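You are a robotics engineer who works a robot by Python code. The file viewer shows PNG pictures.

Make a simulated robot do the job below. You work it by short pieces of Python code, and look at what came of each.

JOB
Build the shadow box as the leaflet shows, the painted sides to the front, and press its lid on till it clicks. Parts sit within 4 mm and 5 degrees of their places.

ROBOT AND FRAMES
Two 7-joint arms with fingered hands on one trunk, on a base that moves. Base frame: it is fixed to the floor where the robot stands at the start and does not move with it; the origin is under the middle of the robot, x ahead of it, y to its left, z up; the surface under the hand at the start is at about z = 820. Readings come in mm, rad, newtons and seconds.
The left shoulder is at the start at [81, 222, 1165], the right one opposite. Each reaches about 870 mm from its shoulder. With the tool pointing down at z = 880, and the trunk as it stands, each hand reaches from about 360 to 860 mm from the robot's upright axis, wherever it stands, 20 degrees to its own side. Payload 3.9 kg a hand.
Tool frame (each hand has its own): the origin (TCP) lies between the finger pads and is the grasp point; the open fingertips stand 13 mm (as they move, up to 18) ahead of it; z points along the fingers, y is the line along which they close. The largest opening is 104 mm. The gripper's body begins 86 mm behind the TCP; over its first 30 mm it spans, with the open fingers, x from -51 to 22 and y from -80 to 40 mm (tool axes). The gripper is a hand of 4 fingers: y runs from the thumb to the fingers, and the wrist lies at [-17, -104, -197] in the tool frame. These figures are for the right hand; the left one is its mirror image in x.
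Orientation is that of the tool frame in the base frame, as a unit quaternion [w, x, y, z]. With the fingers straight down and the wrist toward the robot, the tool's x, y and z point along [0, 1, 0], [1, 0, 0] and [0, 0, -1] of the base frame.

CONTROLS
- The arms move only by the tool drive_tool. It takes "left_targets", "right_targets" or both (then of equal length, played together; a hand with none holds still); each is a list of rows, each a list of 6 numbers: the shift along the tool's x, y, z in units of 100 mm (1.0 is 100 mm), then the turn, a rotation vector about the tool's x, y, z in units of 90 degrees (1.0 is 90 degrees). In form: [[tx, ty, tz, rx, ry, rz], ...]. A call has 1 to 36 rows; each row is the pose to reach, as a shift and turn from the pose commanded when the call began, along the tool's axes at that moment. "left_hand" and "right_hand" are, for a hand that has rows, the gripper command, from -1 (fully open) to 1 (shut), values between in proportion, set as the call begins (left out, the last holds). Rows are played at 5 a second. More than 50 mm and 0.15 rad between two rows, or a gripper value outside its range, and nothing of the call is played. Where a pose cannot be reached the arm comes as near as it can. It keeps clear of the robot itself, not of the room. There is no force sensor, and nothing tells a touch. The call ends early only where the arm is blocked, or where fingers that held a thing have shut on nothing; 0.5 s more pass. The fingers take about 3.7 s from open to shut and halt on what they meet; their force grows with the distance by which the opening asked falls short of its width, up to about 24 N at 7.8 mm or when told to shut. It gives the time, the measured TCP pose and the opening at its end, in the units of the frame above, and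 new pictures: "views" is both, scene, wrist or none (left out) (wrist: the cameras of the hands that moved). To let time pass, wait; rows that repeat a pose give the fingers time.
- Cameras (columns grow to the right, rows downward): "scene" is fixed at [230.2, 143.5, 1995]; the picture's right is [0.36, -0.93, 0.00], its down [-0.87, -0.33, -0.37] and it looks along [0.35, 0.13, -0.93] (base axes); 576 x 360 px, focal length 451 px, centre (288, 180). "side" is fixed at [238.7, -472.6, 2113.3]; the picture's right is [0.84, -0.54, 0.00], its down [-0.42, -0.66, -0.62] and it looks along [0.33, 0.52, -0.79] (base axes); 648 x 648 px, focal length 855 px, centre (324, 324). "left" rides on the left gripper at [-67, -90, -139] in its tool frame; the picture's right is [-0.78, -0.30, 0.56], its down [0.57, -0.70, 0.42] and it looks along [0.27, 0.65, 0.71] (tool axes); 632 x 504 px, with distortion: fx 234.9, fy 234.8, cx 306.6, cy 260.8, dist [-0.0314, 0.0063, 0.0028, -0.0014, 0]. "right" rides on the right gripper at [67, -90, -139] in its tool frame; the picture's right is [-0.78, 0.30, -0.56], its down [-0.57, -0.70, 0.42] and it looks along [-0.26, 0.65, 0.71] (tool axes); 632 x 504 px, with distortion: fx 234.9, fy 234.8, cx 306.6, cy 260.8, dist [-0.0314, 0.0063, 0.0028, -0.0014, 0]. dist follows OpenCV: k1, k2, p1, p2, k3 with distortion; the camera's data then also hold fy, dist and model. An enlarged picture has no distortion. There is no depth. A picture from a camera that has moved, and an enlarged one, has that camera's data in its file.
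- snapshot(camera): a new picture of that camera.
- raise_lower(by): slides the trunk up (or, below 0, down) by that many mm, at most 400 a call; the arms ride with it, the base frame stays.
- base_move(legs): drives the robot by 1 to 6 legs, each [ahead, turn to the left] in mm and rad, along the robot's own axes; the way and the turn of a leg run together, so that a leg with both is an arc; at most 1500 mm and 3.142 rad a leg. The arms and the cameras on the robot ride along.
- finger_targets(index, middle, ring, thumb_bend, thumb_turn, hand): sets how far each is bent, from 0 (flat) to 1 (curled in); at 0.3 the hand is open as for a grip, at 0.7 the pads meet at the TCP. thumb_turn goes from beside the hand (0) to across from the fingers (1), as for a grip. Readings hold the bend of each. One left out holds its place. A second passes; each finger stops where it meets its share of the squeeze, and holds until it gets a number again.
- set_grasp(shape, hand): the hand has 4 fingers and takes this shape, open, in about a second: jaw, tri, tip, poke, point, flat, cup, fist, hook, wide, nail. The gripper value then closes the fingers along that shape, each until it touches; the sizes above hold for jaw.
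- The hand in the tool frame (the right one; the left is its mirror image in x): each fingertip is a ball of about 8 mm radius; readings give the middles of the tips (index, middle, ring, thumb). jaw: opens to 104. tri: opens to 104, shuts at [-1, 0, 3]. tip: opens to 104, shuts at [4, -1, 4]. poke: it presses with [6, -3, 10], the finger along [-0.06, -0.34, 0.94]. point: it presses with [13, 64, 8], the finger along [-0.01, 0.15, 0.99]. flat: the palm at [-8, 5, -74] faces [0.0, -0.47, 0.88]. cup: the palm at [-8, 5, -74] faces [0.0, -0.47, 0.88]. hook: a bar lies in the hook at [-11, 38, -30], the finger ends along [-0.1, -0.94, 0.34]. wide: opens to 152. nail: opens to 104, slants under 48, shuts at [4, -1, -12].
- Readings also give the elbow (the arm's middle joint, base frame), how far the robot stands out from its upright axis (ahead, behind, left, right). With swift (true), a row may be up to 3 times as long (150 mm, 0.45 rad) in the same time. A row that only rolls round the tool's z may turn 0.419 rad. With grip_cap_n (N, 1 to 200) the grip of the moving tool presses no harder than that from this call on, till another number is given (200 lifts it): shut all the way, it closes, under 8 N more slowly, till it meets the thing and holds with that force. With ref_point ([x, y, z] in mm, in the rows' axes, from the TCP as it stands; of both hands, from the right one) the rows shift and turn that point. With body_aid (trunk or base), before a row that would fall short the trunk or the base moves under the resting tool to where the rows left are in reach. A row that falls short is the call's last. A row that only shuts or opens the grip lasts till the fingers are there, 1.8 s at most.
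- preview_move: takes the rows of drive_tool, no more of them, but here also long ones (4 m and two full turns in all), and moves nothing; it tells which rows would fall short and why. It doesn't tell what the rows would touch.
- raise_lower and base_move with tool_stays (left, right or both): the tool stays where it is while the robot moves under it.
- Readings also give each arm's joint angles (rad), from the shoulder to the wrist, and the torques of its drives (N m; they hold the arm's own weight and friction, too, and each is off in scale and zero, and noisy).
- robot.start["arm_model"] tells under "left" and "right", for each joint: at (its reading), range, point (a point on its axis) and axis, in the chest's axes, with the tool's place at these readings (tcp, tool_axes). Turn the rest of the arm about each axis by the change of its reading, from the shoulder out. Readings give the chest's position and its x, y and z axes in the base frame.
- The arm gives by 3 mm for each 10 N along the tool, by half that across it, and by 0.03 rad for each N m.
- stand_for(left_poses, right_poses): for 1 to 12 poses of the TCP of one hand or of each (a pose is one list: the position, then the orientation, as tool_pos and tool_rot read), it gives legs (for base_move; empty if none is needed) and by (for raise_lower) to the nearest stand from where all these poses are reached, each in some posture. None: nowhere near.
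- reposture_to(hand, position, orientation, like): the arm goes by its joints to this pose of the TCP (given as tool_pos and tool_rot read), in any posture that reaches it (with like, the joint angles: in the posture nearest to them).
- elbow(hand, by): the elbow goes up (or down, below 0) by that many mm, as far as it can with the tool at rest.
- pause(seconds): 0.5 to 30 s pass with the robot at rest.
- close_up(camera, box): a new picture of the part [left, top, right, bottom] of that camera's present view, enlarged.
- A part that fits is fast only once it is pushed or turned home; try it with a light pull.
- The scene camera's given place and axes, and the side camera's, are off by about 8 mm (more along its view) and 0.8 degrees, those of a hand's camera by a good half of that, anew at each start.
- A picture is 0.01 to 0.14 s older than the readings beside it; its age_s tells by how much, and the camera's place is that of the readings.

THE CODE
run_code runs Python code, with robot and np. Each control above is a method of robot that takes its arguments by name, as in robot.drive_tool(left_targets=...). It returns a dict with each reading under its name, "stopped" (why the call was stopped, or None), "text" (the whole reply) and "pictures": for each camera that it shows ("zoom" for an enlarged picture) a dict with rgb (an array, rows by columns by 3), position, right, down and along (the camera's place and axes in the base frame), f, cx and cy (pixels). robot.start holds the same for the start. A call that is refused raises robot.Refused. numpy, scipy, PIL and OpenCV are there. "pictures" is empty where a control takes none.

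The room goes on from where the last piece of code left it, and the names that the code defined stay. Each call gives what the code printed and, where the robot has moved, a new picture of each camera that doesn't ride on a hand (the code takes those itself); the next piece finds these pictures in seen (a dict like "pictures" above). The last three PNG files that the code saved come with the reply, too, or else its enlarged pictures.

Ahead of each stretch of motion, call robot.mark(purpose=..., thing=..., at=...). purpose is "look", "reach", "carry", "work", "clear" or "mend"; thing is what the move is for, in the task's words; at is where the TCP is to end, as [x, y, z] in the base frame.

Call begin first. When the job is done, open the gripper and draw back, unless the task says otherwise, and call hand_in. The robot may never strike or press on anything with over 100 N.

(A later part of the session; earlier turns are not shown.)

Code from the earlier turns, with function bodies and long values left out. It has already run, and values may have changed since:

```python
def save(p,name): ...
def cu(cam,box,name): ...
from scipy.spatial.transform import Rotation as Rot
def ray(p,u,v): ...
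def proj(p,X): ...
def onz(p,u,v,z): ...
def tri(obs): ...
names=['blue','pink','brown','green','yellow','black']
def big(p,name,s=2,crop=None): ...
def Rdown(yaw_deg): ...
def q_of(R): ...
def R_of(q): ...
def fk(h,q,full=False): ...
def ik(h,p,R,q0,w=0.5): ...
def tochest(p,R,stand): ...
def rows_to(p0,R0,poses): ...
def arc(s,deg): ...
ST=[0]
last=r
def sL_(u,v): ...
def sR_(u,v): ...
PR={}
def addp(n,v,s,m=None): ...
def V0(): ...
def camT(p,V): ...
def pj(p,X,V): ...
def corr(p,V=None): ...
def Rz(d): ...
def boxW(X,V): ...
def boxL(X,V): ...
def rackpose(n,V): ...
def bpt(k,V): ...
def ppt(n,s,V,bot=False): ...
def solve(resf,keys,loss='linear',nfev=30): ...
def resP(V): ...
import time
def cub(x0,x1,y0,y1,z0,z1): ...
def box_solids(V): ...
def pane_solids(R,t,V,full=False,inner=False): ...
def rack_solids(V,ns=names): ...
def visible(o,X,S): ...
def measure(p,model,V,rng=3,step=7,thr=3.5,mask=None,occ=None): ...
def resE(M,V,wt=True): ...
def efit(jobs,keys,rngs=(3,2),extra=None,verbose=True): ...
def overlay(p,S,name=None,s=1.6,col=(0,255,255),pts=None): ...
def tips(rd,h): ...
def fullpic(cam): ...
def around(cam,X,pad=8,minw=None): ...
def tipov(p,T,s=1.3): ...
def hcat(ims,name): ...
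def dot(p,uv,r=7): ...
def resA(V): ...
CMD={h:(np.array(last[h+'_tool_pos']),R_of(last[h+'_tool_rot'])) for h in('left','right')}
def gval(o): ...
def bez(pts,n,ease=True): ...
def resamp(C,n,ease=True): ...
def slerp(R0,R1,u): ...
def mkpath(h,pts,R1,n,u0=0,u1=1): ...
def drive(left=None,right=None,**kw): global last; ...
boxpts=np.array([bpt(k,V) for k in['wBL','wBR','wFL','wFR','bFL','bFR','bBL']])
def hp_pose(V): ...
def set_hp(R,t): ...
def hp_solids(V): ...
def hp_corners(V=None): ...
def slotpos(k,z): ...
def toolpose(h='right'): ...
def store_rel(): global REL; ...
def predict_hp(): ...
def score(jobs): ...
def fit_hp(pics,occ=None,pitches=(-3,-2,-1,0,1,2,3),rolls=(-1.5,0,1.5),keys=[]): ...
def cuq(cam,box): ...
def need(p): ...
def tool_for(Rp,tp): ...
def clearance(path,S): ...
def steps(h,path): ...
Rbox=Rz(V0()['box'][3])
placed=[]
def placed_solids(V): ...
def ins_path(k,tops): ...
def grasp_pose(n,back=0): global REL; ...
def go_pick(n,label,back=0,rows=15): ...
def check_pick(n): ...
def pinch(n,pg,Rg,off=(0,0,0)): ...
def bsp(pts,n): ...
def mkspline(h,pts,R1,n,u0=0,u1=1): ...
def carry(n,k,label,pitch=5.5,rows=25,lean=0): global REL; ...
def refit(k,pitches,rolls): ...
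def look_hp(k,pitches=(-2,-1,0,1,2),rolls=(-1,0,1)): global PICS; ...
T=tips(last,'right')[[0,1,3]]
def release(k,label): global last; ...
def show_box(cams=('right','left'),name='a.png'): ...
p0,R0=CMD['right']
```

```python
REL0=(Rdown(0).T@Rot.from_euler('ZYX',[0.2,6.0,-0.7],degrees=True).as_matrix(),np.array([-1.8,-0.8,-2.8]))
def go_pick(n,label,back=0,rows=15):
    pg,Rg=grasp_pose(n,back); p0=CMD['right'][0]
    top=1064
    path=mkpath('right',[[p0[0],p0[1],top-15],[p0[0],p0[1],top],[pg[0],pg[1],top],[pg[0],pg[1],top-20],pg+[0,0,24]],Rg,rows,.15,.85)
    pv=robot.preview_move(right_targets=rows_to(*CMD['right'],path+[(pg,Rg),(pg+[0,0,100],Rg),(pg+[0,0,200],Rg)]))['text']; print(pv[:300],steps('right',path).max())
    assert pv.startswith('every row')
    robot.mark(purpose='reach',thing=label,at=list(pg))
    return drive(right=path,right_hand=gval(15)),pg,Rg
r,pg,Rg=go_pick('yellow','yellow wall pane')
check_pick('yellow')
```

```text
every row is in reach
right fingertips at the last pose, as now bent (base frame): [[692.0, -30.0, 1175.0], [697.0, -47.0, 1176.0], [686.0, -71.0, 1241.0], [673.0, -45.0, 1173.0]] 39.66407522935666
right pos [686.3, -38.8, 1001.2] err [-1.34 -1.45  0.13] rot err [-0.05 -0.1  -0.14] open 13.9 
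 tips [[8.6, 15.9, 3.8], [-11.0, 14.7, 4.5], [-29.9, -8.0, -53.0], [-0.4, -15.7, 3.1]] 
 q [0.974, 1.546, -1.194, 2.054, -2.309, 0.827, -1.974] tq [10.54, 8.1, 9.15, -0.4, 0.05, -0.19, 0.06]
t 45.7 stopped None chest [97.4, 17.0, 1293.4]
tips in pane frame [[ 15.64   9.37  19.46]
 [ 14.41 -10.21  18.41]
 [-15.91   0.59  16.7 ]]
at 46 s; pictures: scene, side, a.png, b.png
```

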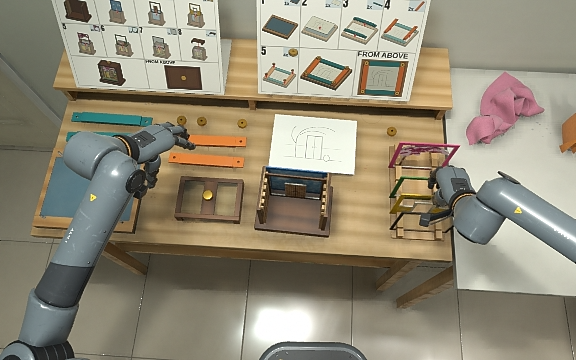

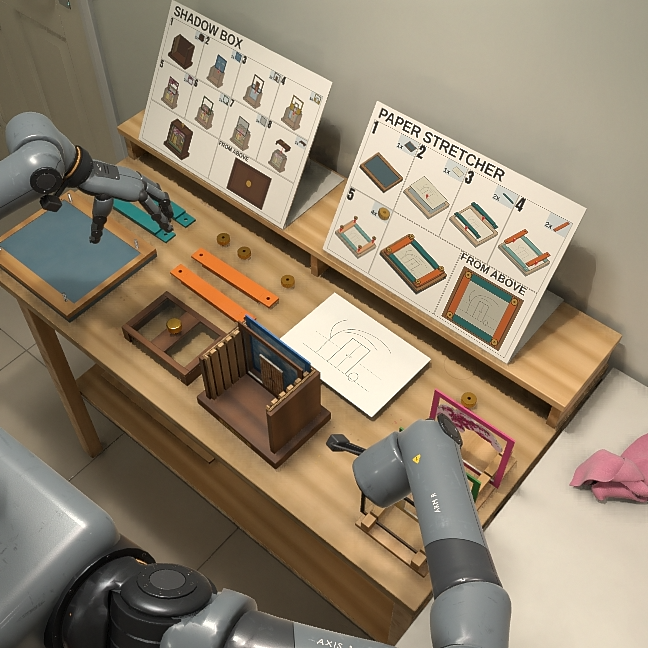

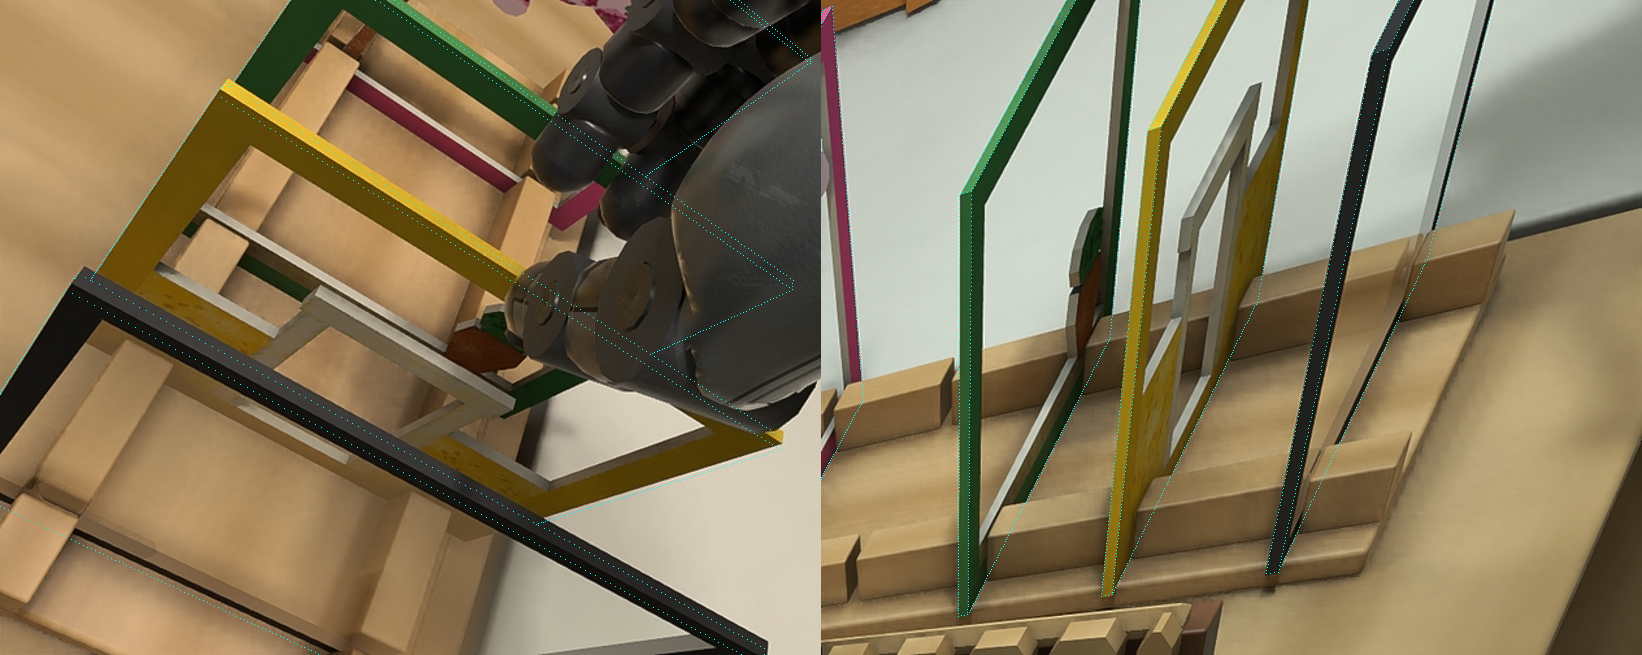

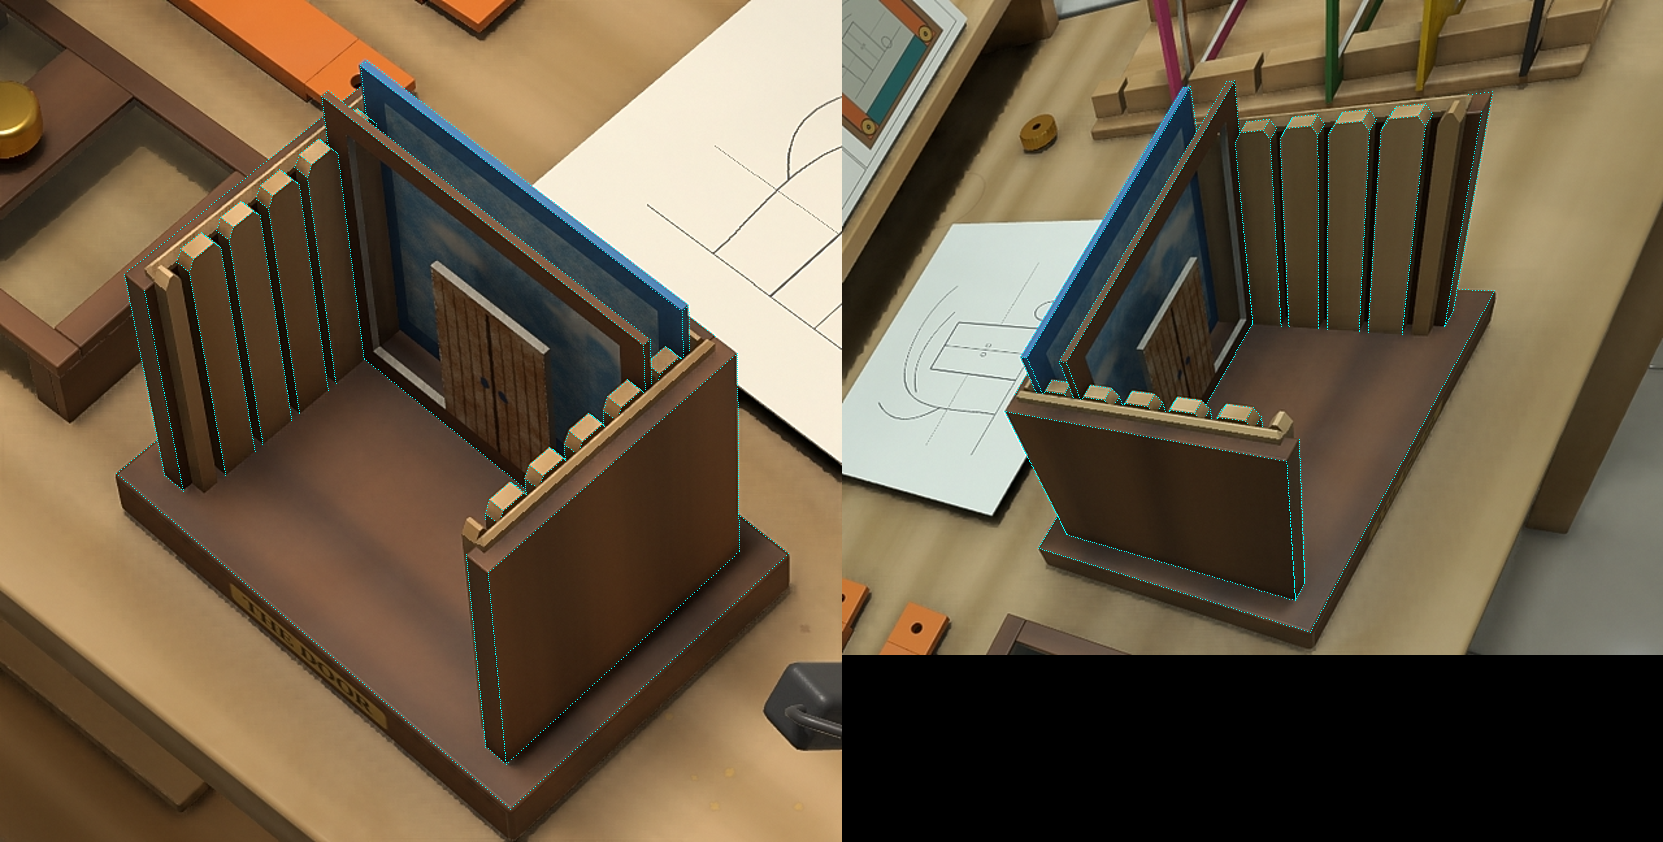

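```python
pinch('yellow',pg,Rg,(0.5,0,0))
```

```text
right pos [687.5, -38.7, 977.7] err [-0.64 -1.35  0.63] rot err [-0.07  0.05 -0.04] open 13.9 
 tips [[8.6, 15.9, 3.8], [-11.0, 14.7, 4.5], [-29.9, -8.0, -53.0], [-0.4, -15.7, 3.1]] 
 q [0.937, 1.506, -1.208, 2.028, -2.381, 0.808, -1.937] tq [10.36, 7.83, 8.98, -0.81, 0.0, -0.17, 0.16]
t 47.0 stopped None chest [97.3, 16.9, 1293.4]
right pos [687.8, -38.4, 977.9] err [-0.34 -1.05  0.83] rot err [-0.07  0.05 -0.04] open 0.2 
 tips [[7.0, 8.0, 4.1], [-11.1, 8.6, 3.7], [-29.7, -7.4, -59.9], [-1.2, -5.6, 2.4]] 
 q [0.937, 1.506, -1.208, 2.028, -2.379, 0.808, -1.939] tq [11.02, 7.81, 9.17, -0.39, 0.01, -0.18, 0.18]
t 48.5 stopped None chest [97.4, 17.0, 1293.4]
scores [(206, 1.3, 0.5), (169, 0.1, 0.4), (146, -0.2, 0.3)]
[('right', 91, 0.3), ('left', 155, 0.45), ('scene', 89, 0.47)]
pane [687.99 -37.42 979.45  18.36   1.4    0.23] sd [0.16 0.19 0.35 0.04 0.07 0.12]
in hand: top centre [ 0.01  0.08 -2.39] ypr [ 1.16  7.41 -0.37]
tips in pane frame [[  8.15   5.97  -4.55]
 [  8.32 -12.14  -4.22]
 [ -5.72  -1.94  -4.66]]
at 48 s; pictures: scene, side, a.png
```

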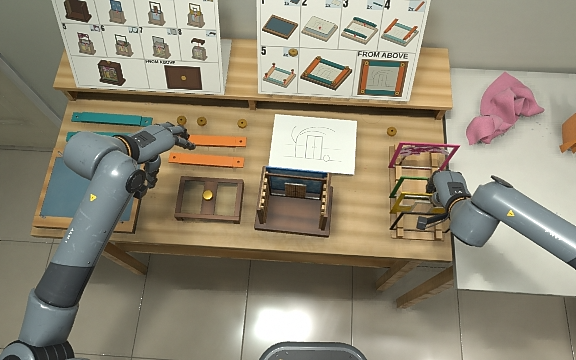

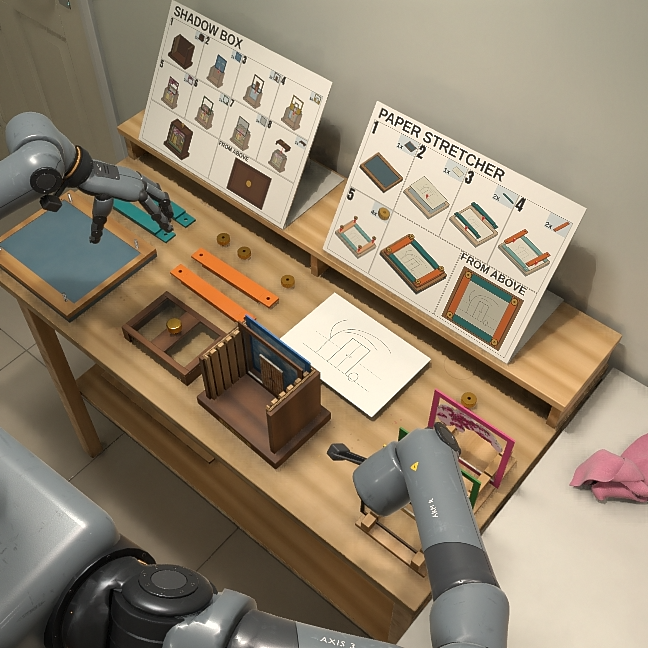

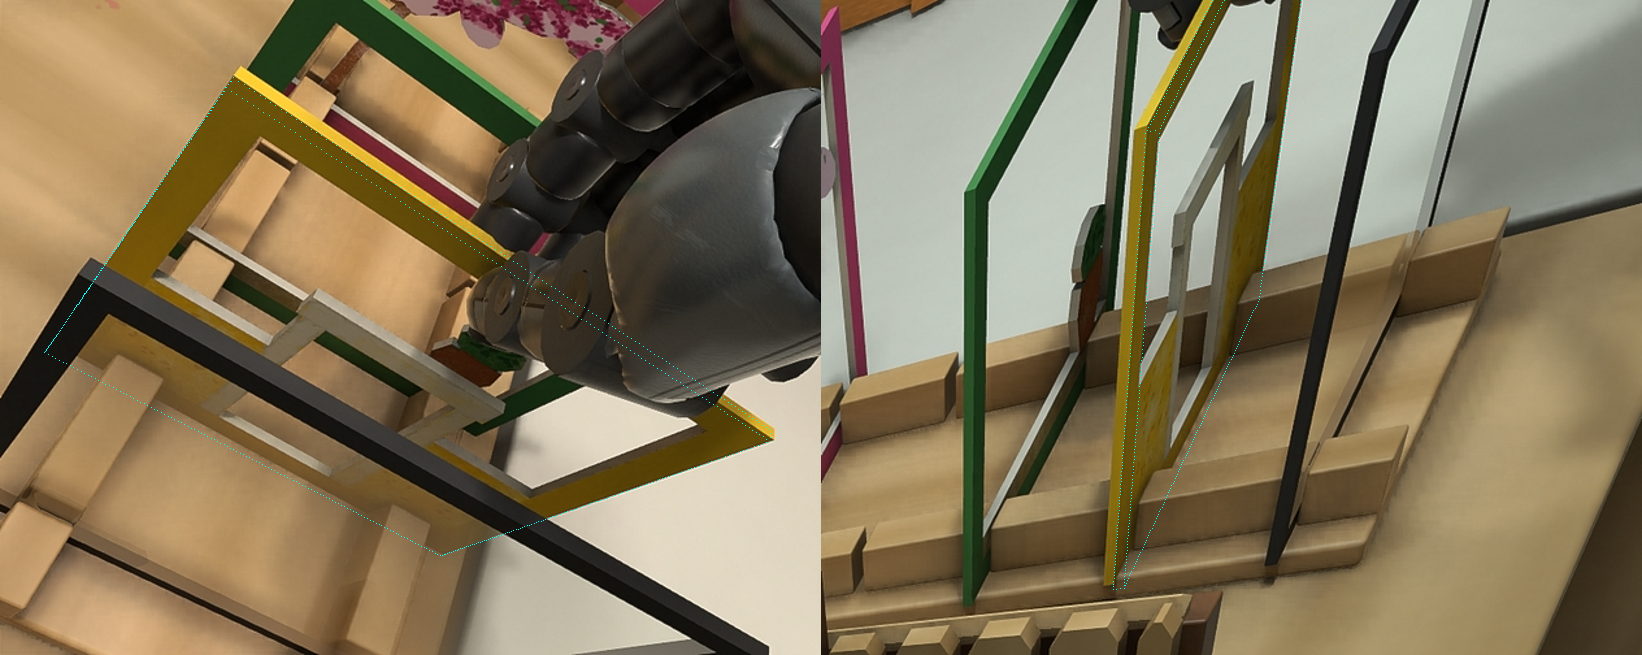

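```python
def fit_hp(pics,occ=None,pitches=(-3,-2,-1,0,1,2,3),rolls=(-1.5,0,1.5),keys=[]):
    jobs=[(p,hp_solids,dict(occ=occ)) for p in pics]; x0=PR['hp'][0].copy(); best=[]; fw=Rz(x0[3])[:,0]
    for dx in(-2.5,0,2.5):
     for dp in pitches:
      for dr in rolls:
        PR['hp'][0]=x0+np.r_[fw*dx,0,dp,dr]; efit(jobs,['hp'],(7,4,2),verbose=False); best.append((score(jobs),PR['hp'][0].copy()))
    best.sort(key=lambda b:-b[0]); x1=best[0][1]; rg=np.random.default_rng(0)
    for i in range(8):
        PR['hp'][0]=x1+rg.normal(size=6)*[1,1,1,.5,.4,.5]; efit(jobs,['hp'],(6,4,2),verbose=False); best.append((score(jobs),PR['hp'][0].copy()))
    best.sort(key=lambda b:-b[0]); print('scores',[(s,round(float(x[4]),1),round(float(x[5]),1)) for s,x in best[:6]])
    PR['hp'][0]=best[0][1]
    M,sd=efit(jobs,['hp']+keys,(3,2,1.5)); print('pane',PR['hp'][0],'sd',sd['hp']); return M
def fit_in_rack(n):
    V=V0(); set_hp(*rackpose(n,V)); rest=[m for m in names if m not in placed+[n]]; occ=rack_solids(V,rest)
    pics=[around(c,hp_corners(),12) for c in('right','left','scene')]; nk='n_right%d'%ST[0]; PR[nk][0]*=0
    fit_hp(pics[1:],occ,(-1,0,1),(0,))
    efit([(pics[0],hp_solids,dict(occ=occ))],[nk],(8,5,3),verbose=False)
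    efit([(p,hp_solids,dict(occ=occ)) for p in pics],['hp',nk],(3,2)); store_rel()
    R,t=hp_pose(V0()); print(PR['hp'][0],PR[nk][0],'tips in pane frame',(tips(last,'right')[[0,1,3]]-t)@R)
    hcat([overlay(p,hp_solids(V0()),s=1.3) for p in pics[:2]],'a.png')
def pinch(n,pg,Rg,off=(0,0,0)):
    drive(right=mkpath('right',[pg+off],Rg,4))
    drive(right=[CMD['right']],right_hand=1)
    fit_in_rack(n)
fit_in_rack('yellow')
```

```text
scores [(277, 1.3, 0.1), (275, 1.3, 0.1), (275, 1.3, 0.1), (275, 1.3, 0.1), (266, 1.3, 0.0), (241, 1.3, 0.1)]
[('left', 183, 0.13), ('scene', 118, 0.17)]
pane [690.24 -38.6  980.5   17.18   1.3    0.11] sd [0.14 0.2  0.27 0.04 0.05 0.13]
[('right', 139, 0.06), ('left', 182, 0.15), ('scene', 124, 0.18)]
in hand: top centre [-1.64  1.97 -3.37] ypr [-0.02  7.28 -0.68]
[690.18 -38.49 980.6   17.18   1.29   0.04] [ 0.97  0.11  0.38 -0.01  0.03 -0.  ] tips in pane frame [[  6.27   7.82  -5.74]
 [  6.81 -10.29  -5.47]
 [ -7.44  -0.38  -5.85]]
at 48 s; pictures: a.png
```

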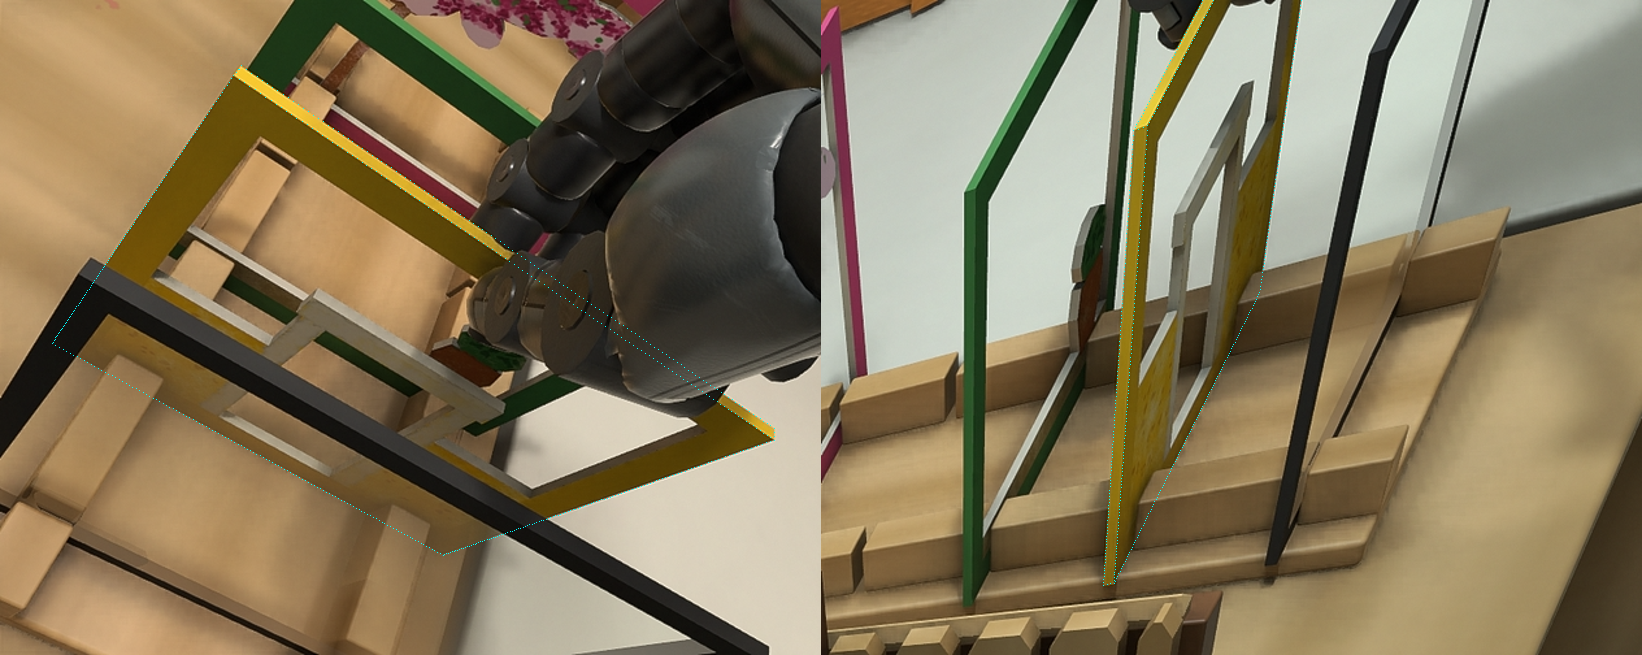

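```python
carry('yellow',2,'yellow wall pane',pitch=6.8,lean=1)
```

```text
clear [40. 40. 40. 41. 41. 41. 42. 42. 43. 43. 43. 48. 51. 39. 39. 39. 38. 37. 35. 32. 25. 16. 16. 15. 13.] max step 33.74400740226429
every row is in reach
right fingertips at the last pose, as now bent (base frame): [[600.0, 287.0, 997.0], [604.0, 269.0, 997.0], [588.0, 245.0, 1058.0], [588.0, 275.0, 997.0]]
right pos [593.4, 278.7, 1131.7] err [ 0.07 -0.21  1.26] rot err [-0.26  0.14 -0.1 ] open 0.2 
 tips [[7.0, 8.0, 4.1], [-11.4, 7.0, 2.7], [-30.4, -3.7, -64.2], [-0.2, -5.9, 2.7]] 
 q [1.555, 0.592, -1.215, 1.649, -2.25, 1.531, -1.681] tq [14.66, 5.27, 9.99, -1.24, -0.37, -0.09, 0.06]
t 53.8 stopped None chest [95.7, 16.5, 1291.7]
scores [(172, 0.8, 0.7), (172, 0.9, 1.1), (160, 0.9, 1.1), (154, -0.2, -0.9), (153, -0.2, -0.8), (152, 0.3, 1.1)]
[('left', 161, 0.35), ('side', 94, 0.57), ('scene', 32, 0.79)]
pane [ 598.63  278.82 1129.2    12.33    0.84    0.74] sd [0.16 0.21 0.17 0.07 0.07 0.15]
3 cams [  4.52  76.93  15.56  -1.61 -72.39  13.62]
[('right', 344, 0.29), ('right', 136, 0.26), ('left', 159, 0.32), ('side', 94, 0.52), ('scene', 33, 1.02), ('left', 255, 0.14), ('side', 411, 0.11), ('scene', 290, 0.35)]
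cam noise [ 2.06 -0.4  -0.57 -0.11 -0.21 -0.03] pane [ 598.48  278.93 1129.18   12.32    0.77    0.66]
in hand: top centre [-1.3   4.81  1.82] ypr [-2.4   7.54 -0.31]
corners in slot frame (TL,TR,BL,BR)
 [[  6.51  75.06 164.43]
 [  0.36 -74.26 162.71]
 [  4.57  76.85  15.42]
 [ -1.59 -72.47  13.71]]
at 54 s; pictures: scene, side, a.png
```

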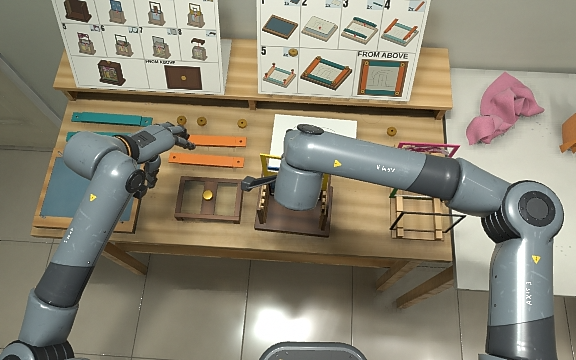

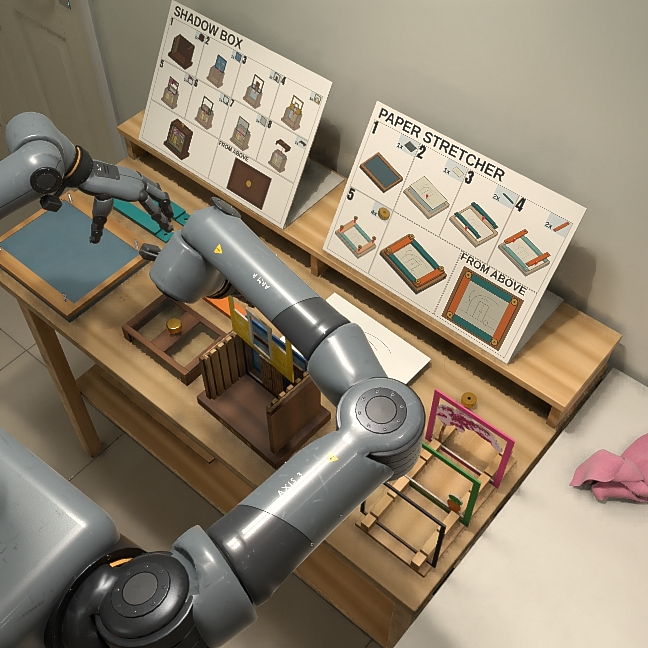

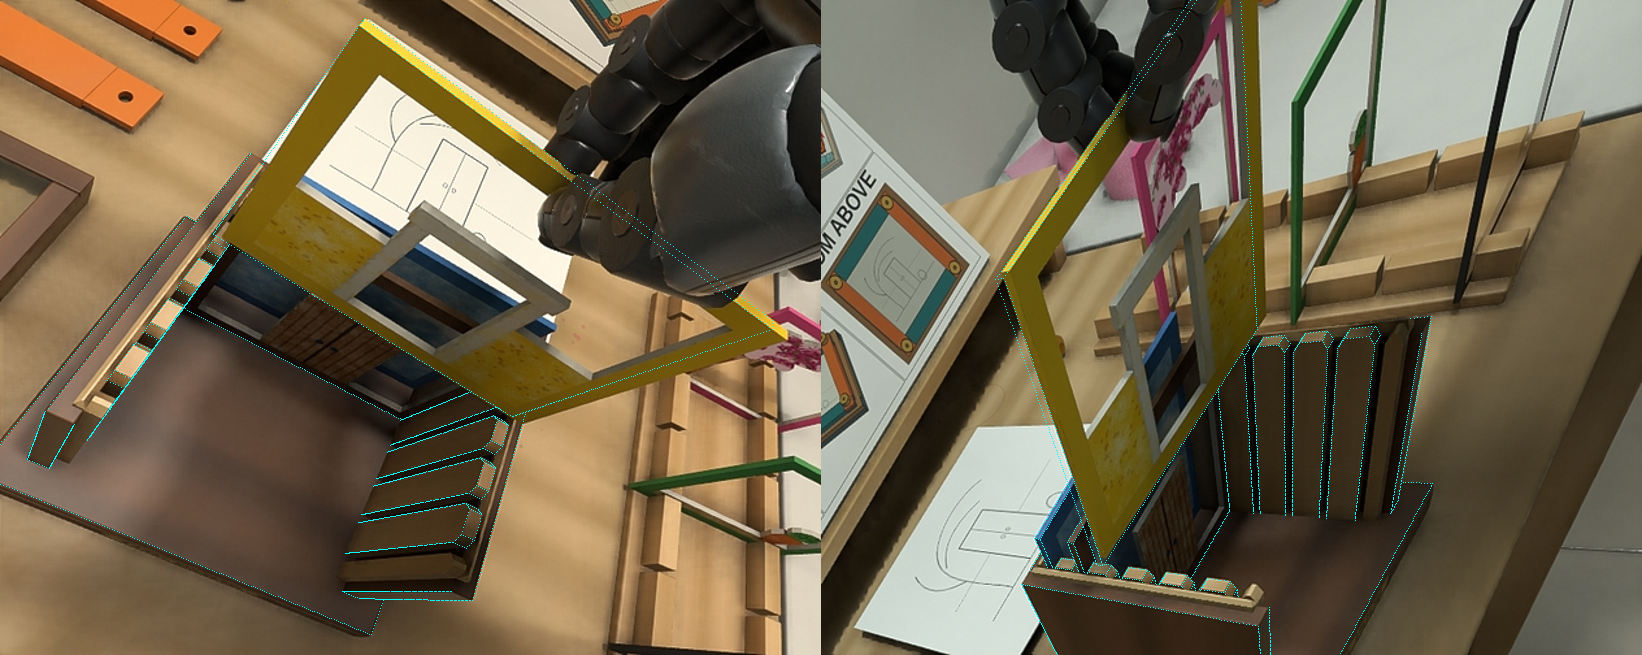

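```python
def fit_hp(pics,occ=None,pitches=(-3,-2,-1,0,1,2,3),rolls=(0,),keys=[],yaws=None):
    jobs=[(p,hp_solids,dict(occ=occ)) for p in pics]; x0=PR['hp'][1].copy(); best=[]; fw=Rz(x0[3])[:,0]
    if yaws is None: yaws=(-4.5,-3,-1.5,0,1.5,3,4.5) if len(pitches)>3 else (-1,0,1)
    for dx in(-2,0,2):
     for dp in pitches:
      for dy in yaws:
        PR['hp'][0]=x0+np.r_[fw*dx,dy,dp,0]; efit(jobs,['hp'],(7,4,2),verbose=False); best.append((score(jobs),PR['hp'][0].copy()))
    rg=np.random.default_rng(0)
    for i in range(16):
        x1=max(best,key=lambda b:b[0])[1]
        PR['hp'][0]=x1+rg.normal(size=6)*[1,1,1,.5,.4,.5]; efit(jobs,['hp'],(6,4,2),verbose=False); best.append((score(jobs),PR['hp'][0].copy()))
    best.sort(key=lambda b:-b[0]); print('scores',[(s,*np.round(x[3:],1).tolist()) for s,x in best[:6]])
    PR['hp'][0]=best[0][1]
    M,sd=efit(jobs,['hp']+keys,(3,2,1.5)); print('pane',PR['hp'][0],'sd',sd['hp']); return M
t0=time.time(); refit(2,(-3,-2,-1,0,1,2,3),(0,)); print(time.time()-t0)
```

```text
scores [(319, 11.3, -0.2, -0.6), (319, 11.3, -0.2, -0.6), (319, 11.3, -0.2, -0.6), (319, 11.3, -0.2, -0.6), (319, 11.3, -0.2, -0.6), (319, 11.3, -0.2, -0.6)]
[('left', 165, 0.2), ('side', 121, 0.26), ('scene', 74, 0.57)]
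pane [ 594.65  277.82 1132.45   11.34   -0.15   -0.57] sd [0.11 0.16 0.14 0.05 0.05 0.1 ]
3 cams [  4.1   73.4   17.07  -4.6  -75.8   18.55]
[('right', 345, 0.2), ('right', 169, 0.16), ('left', 166, 0.16), ('side', 121, 0.27), ('scene', 74, 0.58), ('left', 256, 0.14), ('side', 411, 0.11), ('scene', 290, 0.35)]
cam noise [ 1.3   0.41 -0.3  -0.05 -0.14 -0.02] pane [ 594.68  277.83 1132.47   11.34   -0.12   -0.56]
in hand: top centre [-1.36  1.27 -1.9 ] ypr [-3.37  6.63 -1.64]
corners in slot frame (TL,TR,BL,BR)
 [[  3.83  74.9  166.12]
 [ -4.86 -74.3  167.58]
 [  4.06  73.42  17.1 ]
 [ -4.63 -75.77  18.56]]
40.4783296585083
at 54 s; pictures: a.png
```

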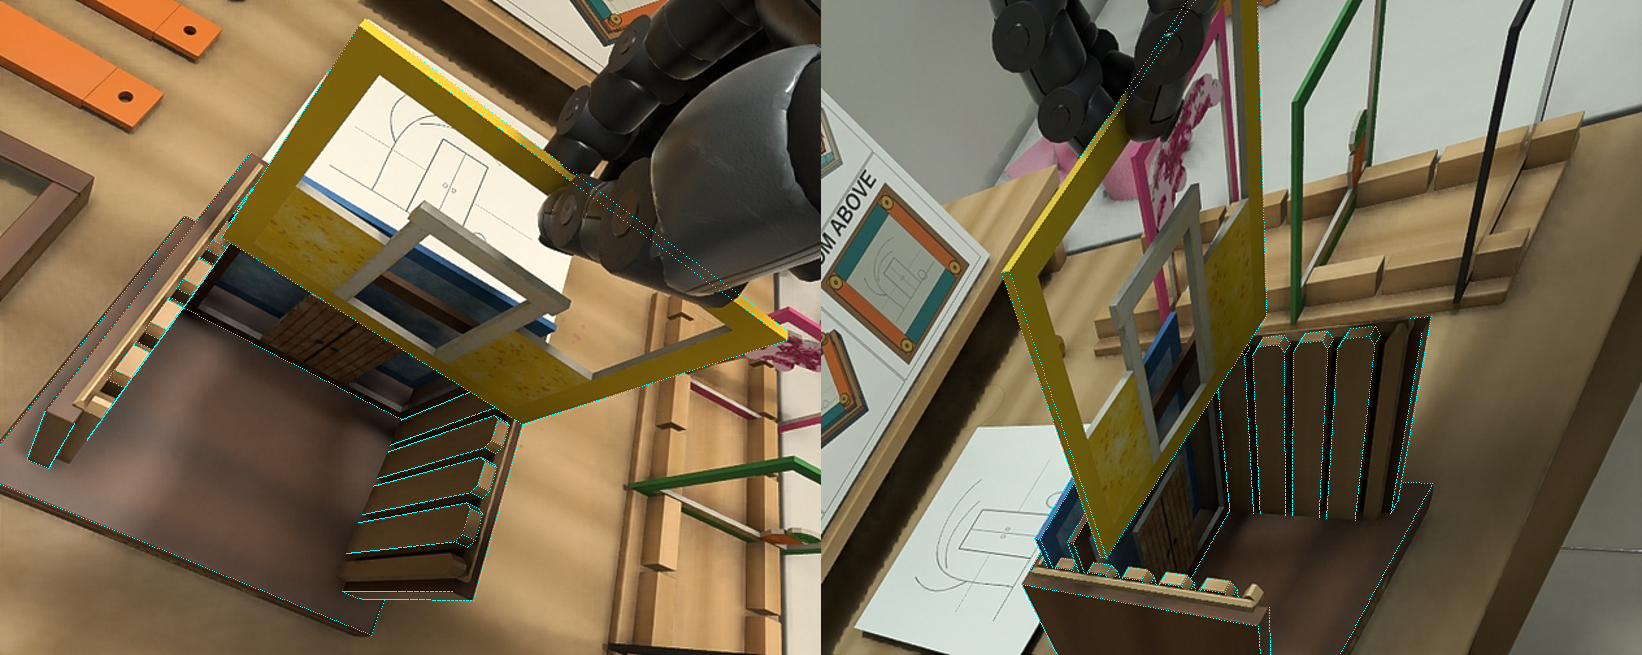

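```python
def enter(k):
    path=ins_path(k,[1131,1129,1127,1124,1121,1117,1112,1105,1097,1091])
    p0,R0=CMD['right']; path[0]=((p0+path[1][0])/2,slerp(R0,path[0][1],.55))
    drive(right=path); look_hp(k,(0,),(0,))
enter(2)
```

```text
right pos [593.1, 278.0, 1089.8] err [-0.73 -0.69  0.81] rot err [ 0.01  0.36 -0.  ] open 0.2 
 tips [[7.0, 8.0, 4.1], [-11.4, 7.0, 2.7], [-30.4, -3.7, -64.2], [-0.2, -5.9, 2.7]] 
 q [1.492, 0.602, -1.264, 1.674, -2.304, 1.433, -1.679] tq [14.84, 4.7, 9.89, -0.86, -0.38, -0.1, 0.13]
t 56.2 stopped None chest [95.7, 16.4, 1291.7]
scores [(262, 14.6, -0.1, 0.2), (262, 14.6, -0.1, 0.1), (261, 14.6, -0.1, 0.1), (261, 14.6, -0.1, 0.1), (259, 14.6, -0.1, 0.1), (258, 14.6, -0.1, 0.2)]
[('left', 150, 0.26), ('side', 99, 0.16), ('scene', 58, 0.69)]
pane [ 595.35  277.48 1091.8    14.57   -0.05    0.13] sd [0.12 0.17 0.18 0.05 0.05 0.13]
3 cams [  0.32  74.87 -22.66   0.05 -74.59 -23.01]
[('right', 383, 0.28), ('right', 157, 0.15), ('left', 150, 0.2), ('side', 99, 0.15), ('scene', 58, 0.77), ('left', 282, 0.16), ('side', 447, 0.13), ('scene', 220, 0.32)]
cam noise [ 1.23  1.04 -0.76 -0.11 -0.1  -0.12] pane [ 595.37  277.48 1091.85   14.56   -0.03    0.15]
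in hand: top centre [-1.57  1.42 -2.75] ypr [-3.48  6.59 -1.5 ]
corners in slot frame (TL,TR,BL,BR)
 [[  0.2   74.51 126.43]
 [ -0.08 -74.95 126.04]
 [  0.28  74.89 -22.6 ]
 [ -0.   -74.56 -22.99]]
at 56 s; pictures: scene, side, a.png
```

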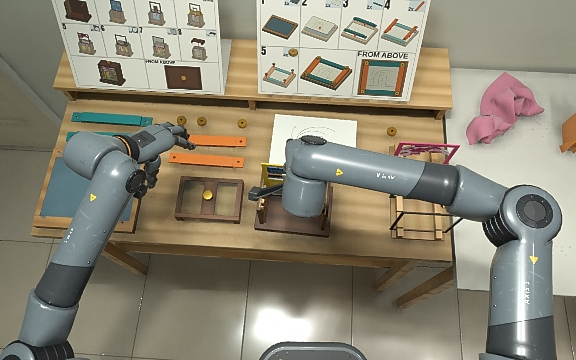

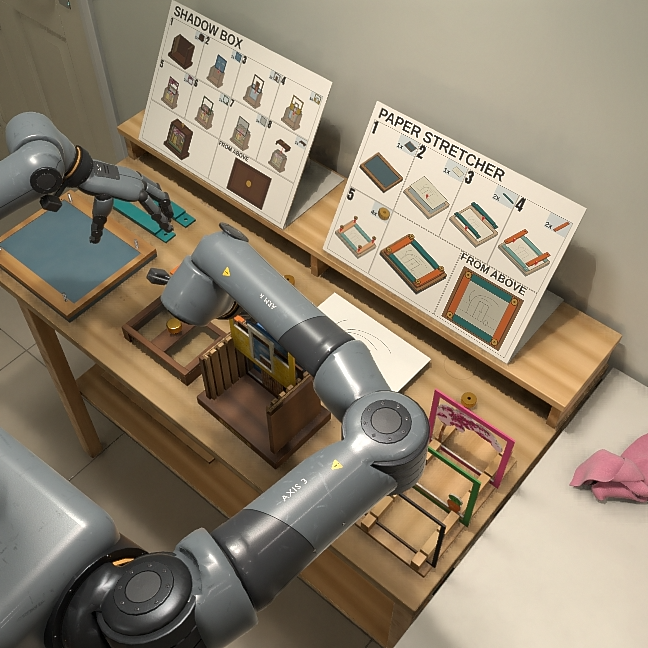

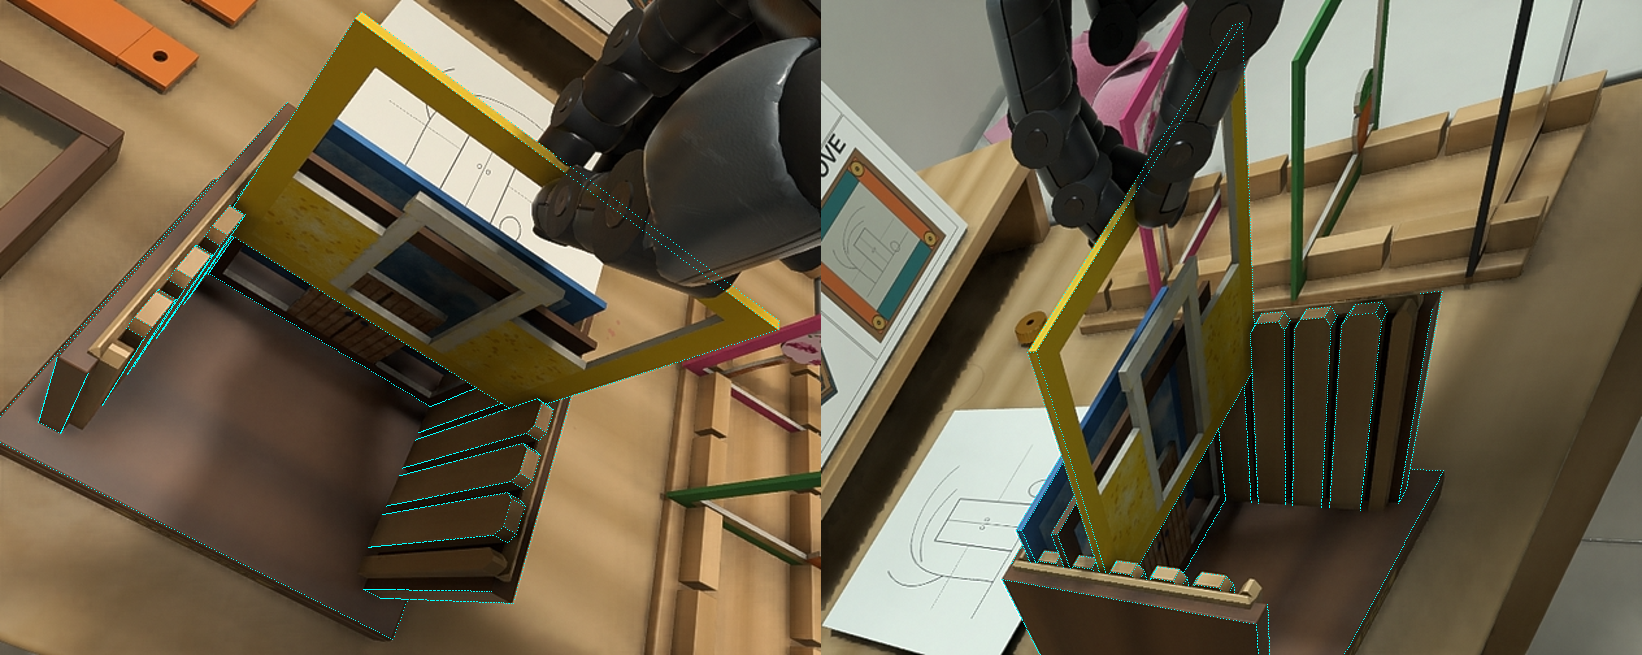

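```python
def seat(n,k,label):
    global last
    r=drive(right=ins_path(k,[1087,1078,1066,1052,1038,1026,1016,1009,1005.5,1004.3]))
    assert not r['stopped']
    T=np.array(r['right_fingertips']); f=0.7-(T[:2,1].mean()+3.2-8)/130
    robot.mark(purpose='clear',thing=label,at=list(CMD['right'][0]+[0,0,40]))
    r=robot.finger_targets(index=f,middle=f,thumb_bend=0.65,hand='right'); last=r; ST[0]+=1
    print(f,r['time'],r['stopped'],r['right_bend'],r['right_fingertips'],r['right_tool_pos'])
    placed.append(n); show_box()
seat('yellow',2,'yellow wall pane')
```

```text
right pos [592.2, 278.1, 1000.0] err [-1.51 -0.78 -1.44] rot err [ 0.16  0.37 -0.11] open 0.2 
 tips [[7.0, 8.0, 4.1], [-11.4, 7.0, 2.7], [-30.4, -3.7, -64.2], [-0.2, -5.9, 2.7]] 
 q [1.377, 0.532, -1.363, 1.623, -2.454, 1.342, -1.599] tq [14.96, 4.12, 9.93, -0.11, -0.37, -0.14, 0.09]
t 58.6 stopped None chest [96.3, 16.3, 1291.1]
0.6792307692307692 59.9 None [0.68, 0.68, 1.0, 0.66, 1.0] [[7.6, 10.2, 4.0], [-10.5, 9.7, 4.1], [-30.4, -3.7, -64.2], [-3.2, -14.2, 2.5]] [592.3, 278.2, 1000.3]
at 60 s; pictures: scene, side, a.png
```

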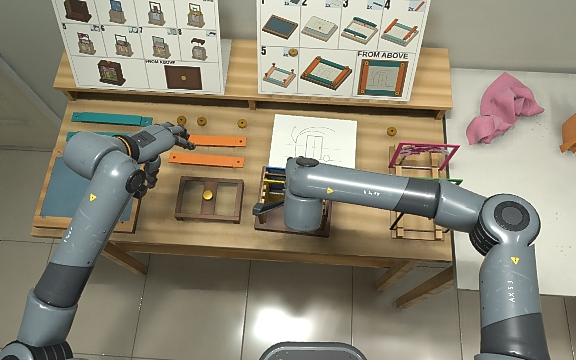

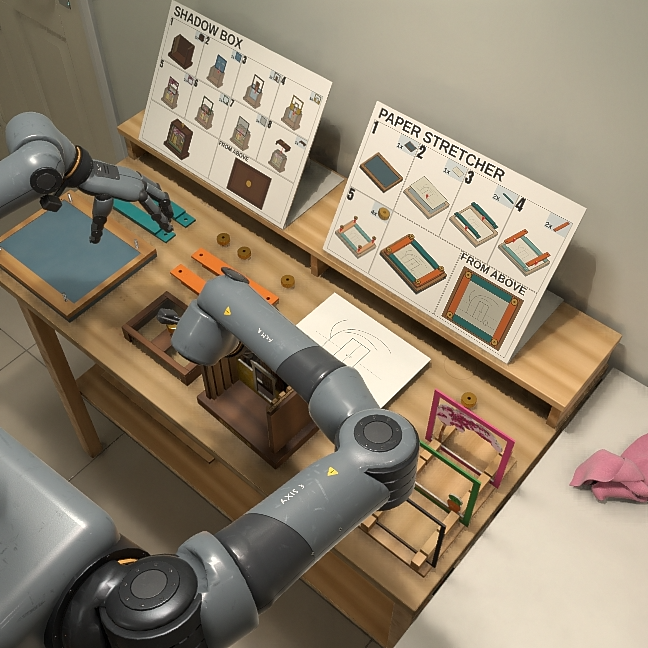

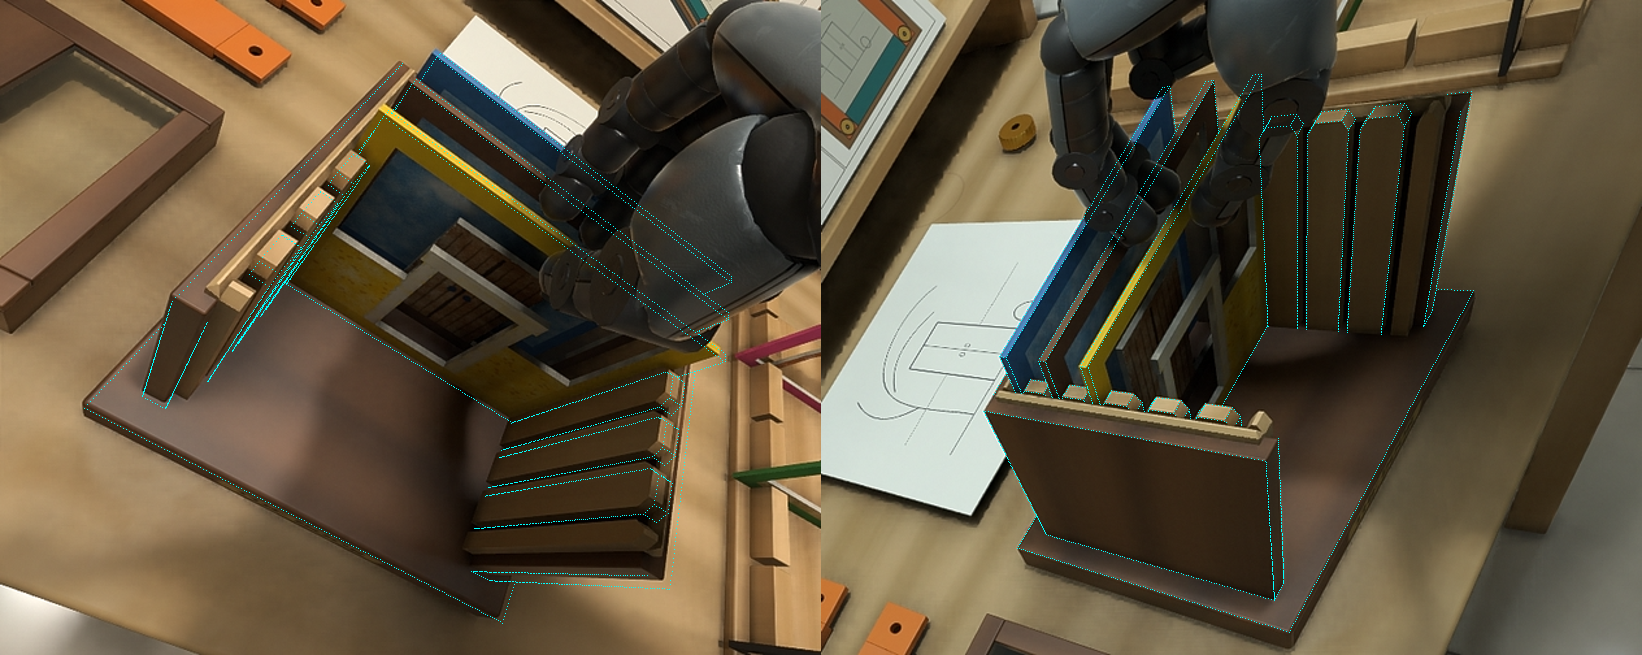

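```python
REL0=(Rdown(0).T@Rot.from_euler('ZYX',[-0.5,6.3,-0.9],degrees=True).as_matrix(),np.array([-1.7,0.3,-2.6]))
def go_pick(n,label,back=0,rows=15):
    pg,Rg=grasp_pose(n,back); p0=CMD['right'][0]
    top=1064
    path=mkpath('right',[[p0[0],p0[1],top-15],[p0[0],p0[1],top],[pg[0],pg[1],top],[pg[0],pg[1],top-18],pg+[0,0,28]],Rg,rows,.15,.85)
    pv=robot.preview_move(right_targets=rows_to(*CMD['right'],path+[(pg,Rg),(pg+[0,0,100],Rg),(pg+[0,0,200],Rg)]))['text']; print(pv[:300],steps('right',path).max())
    assert pv.startswith('every row')
    robot.mark(purpose='reach',thing=label,at=list(pg))
    return drive(right=path),pg,Rg
def pinch(n,pg,Rg,off=(0,0,0)):
    drive(right=mkpath('right',[pg+off],Rg,5),right_hand=gval(15))
    drive(right=[CMD['right']],right_hand=1)
    fit_in_rack(n)
r,pg,Rg=go_pick('pink','pink blossom pane',0.5,16)
check_pick('pink')
```

```text
every row is in reach
right fingertips at the last pose, as now bent (base frame): [[826.0, 13.0, 1175.0], [831.0, -5.0, 1175.0], [816.0, -31.0, 1242.0], [805.0, -5.0, 1174.0]] 39.38593379943313
right pos [817.6, 1.6, 1005.1] err [-0.19 -1.68 -0.05] rot err [ 0.16 -0.21  0.1 ] open 13.1 
 tips [[7.6, 10.2, 4.0], [-11.5, 12.0, 3.6], [-30.4, -3.7, -64.2], [-3.7, -14.1, 2.8]] 
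 q [1.178, 1.237, -1.335, 1.485, -2.065, 0.702, -2.313] tq [14.52, 7.58, 10.07, -1.25, 0.37, -0.41, 0.15]
t 63.6 stopped None chest [96.3, 16.1, 1291.1]
tips in pane frame [[  9.3    7.95  22.67]
 [ 11.24 -11.14  22.96]
 [-14.86  -3.57  20.9 ]]
at 64 s; pictures: scene, side, a.png, b.png
```

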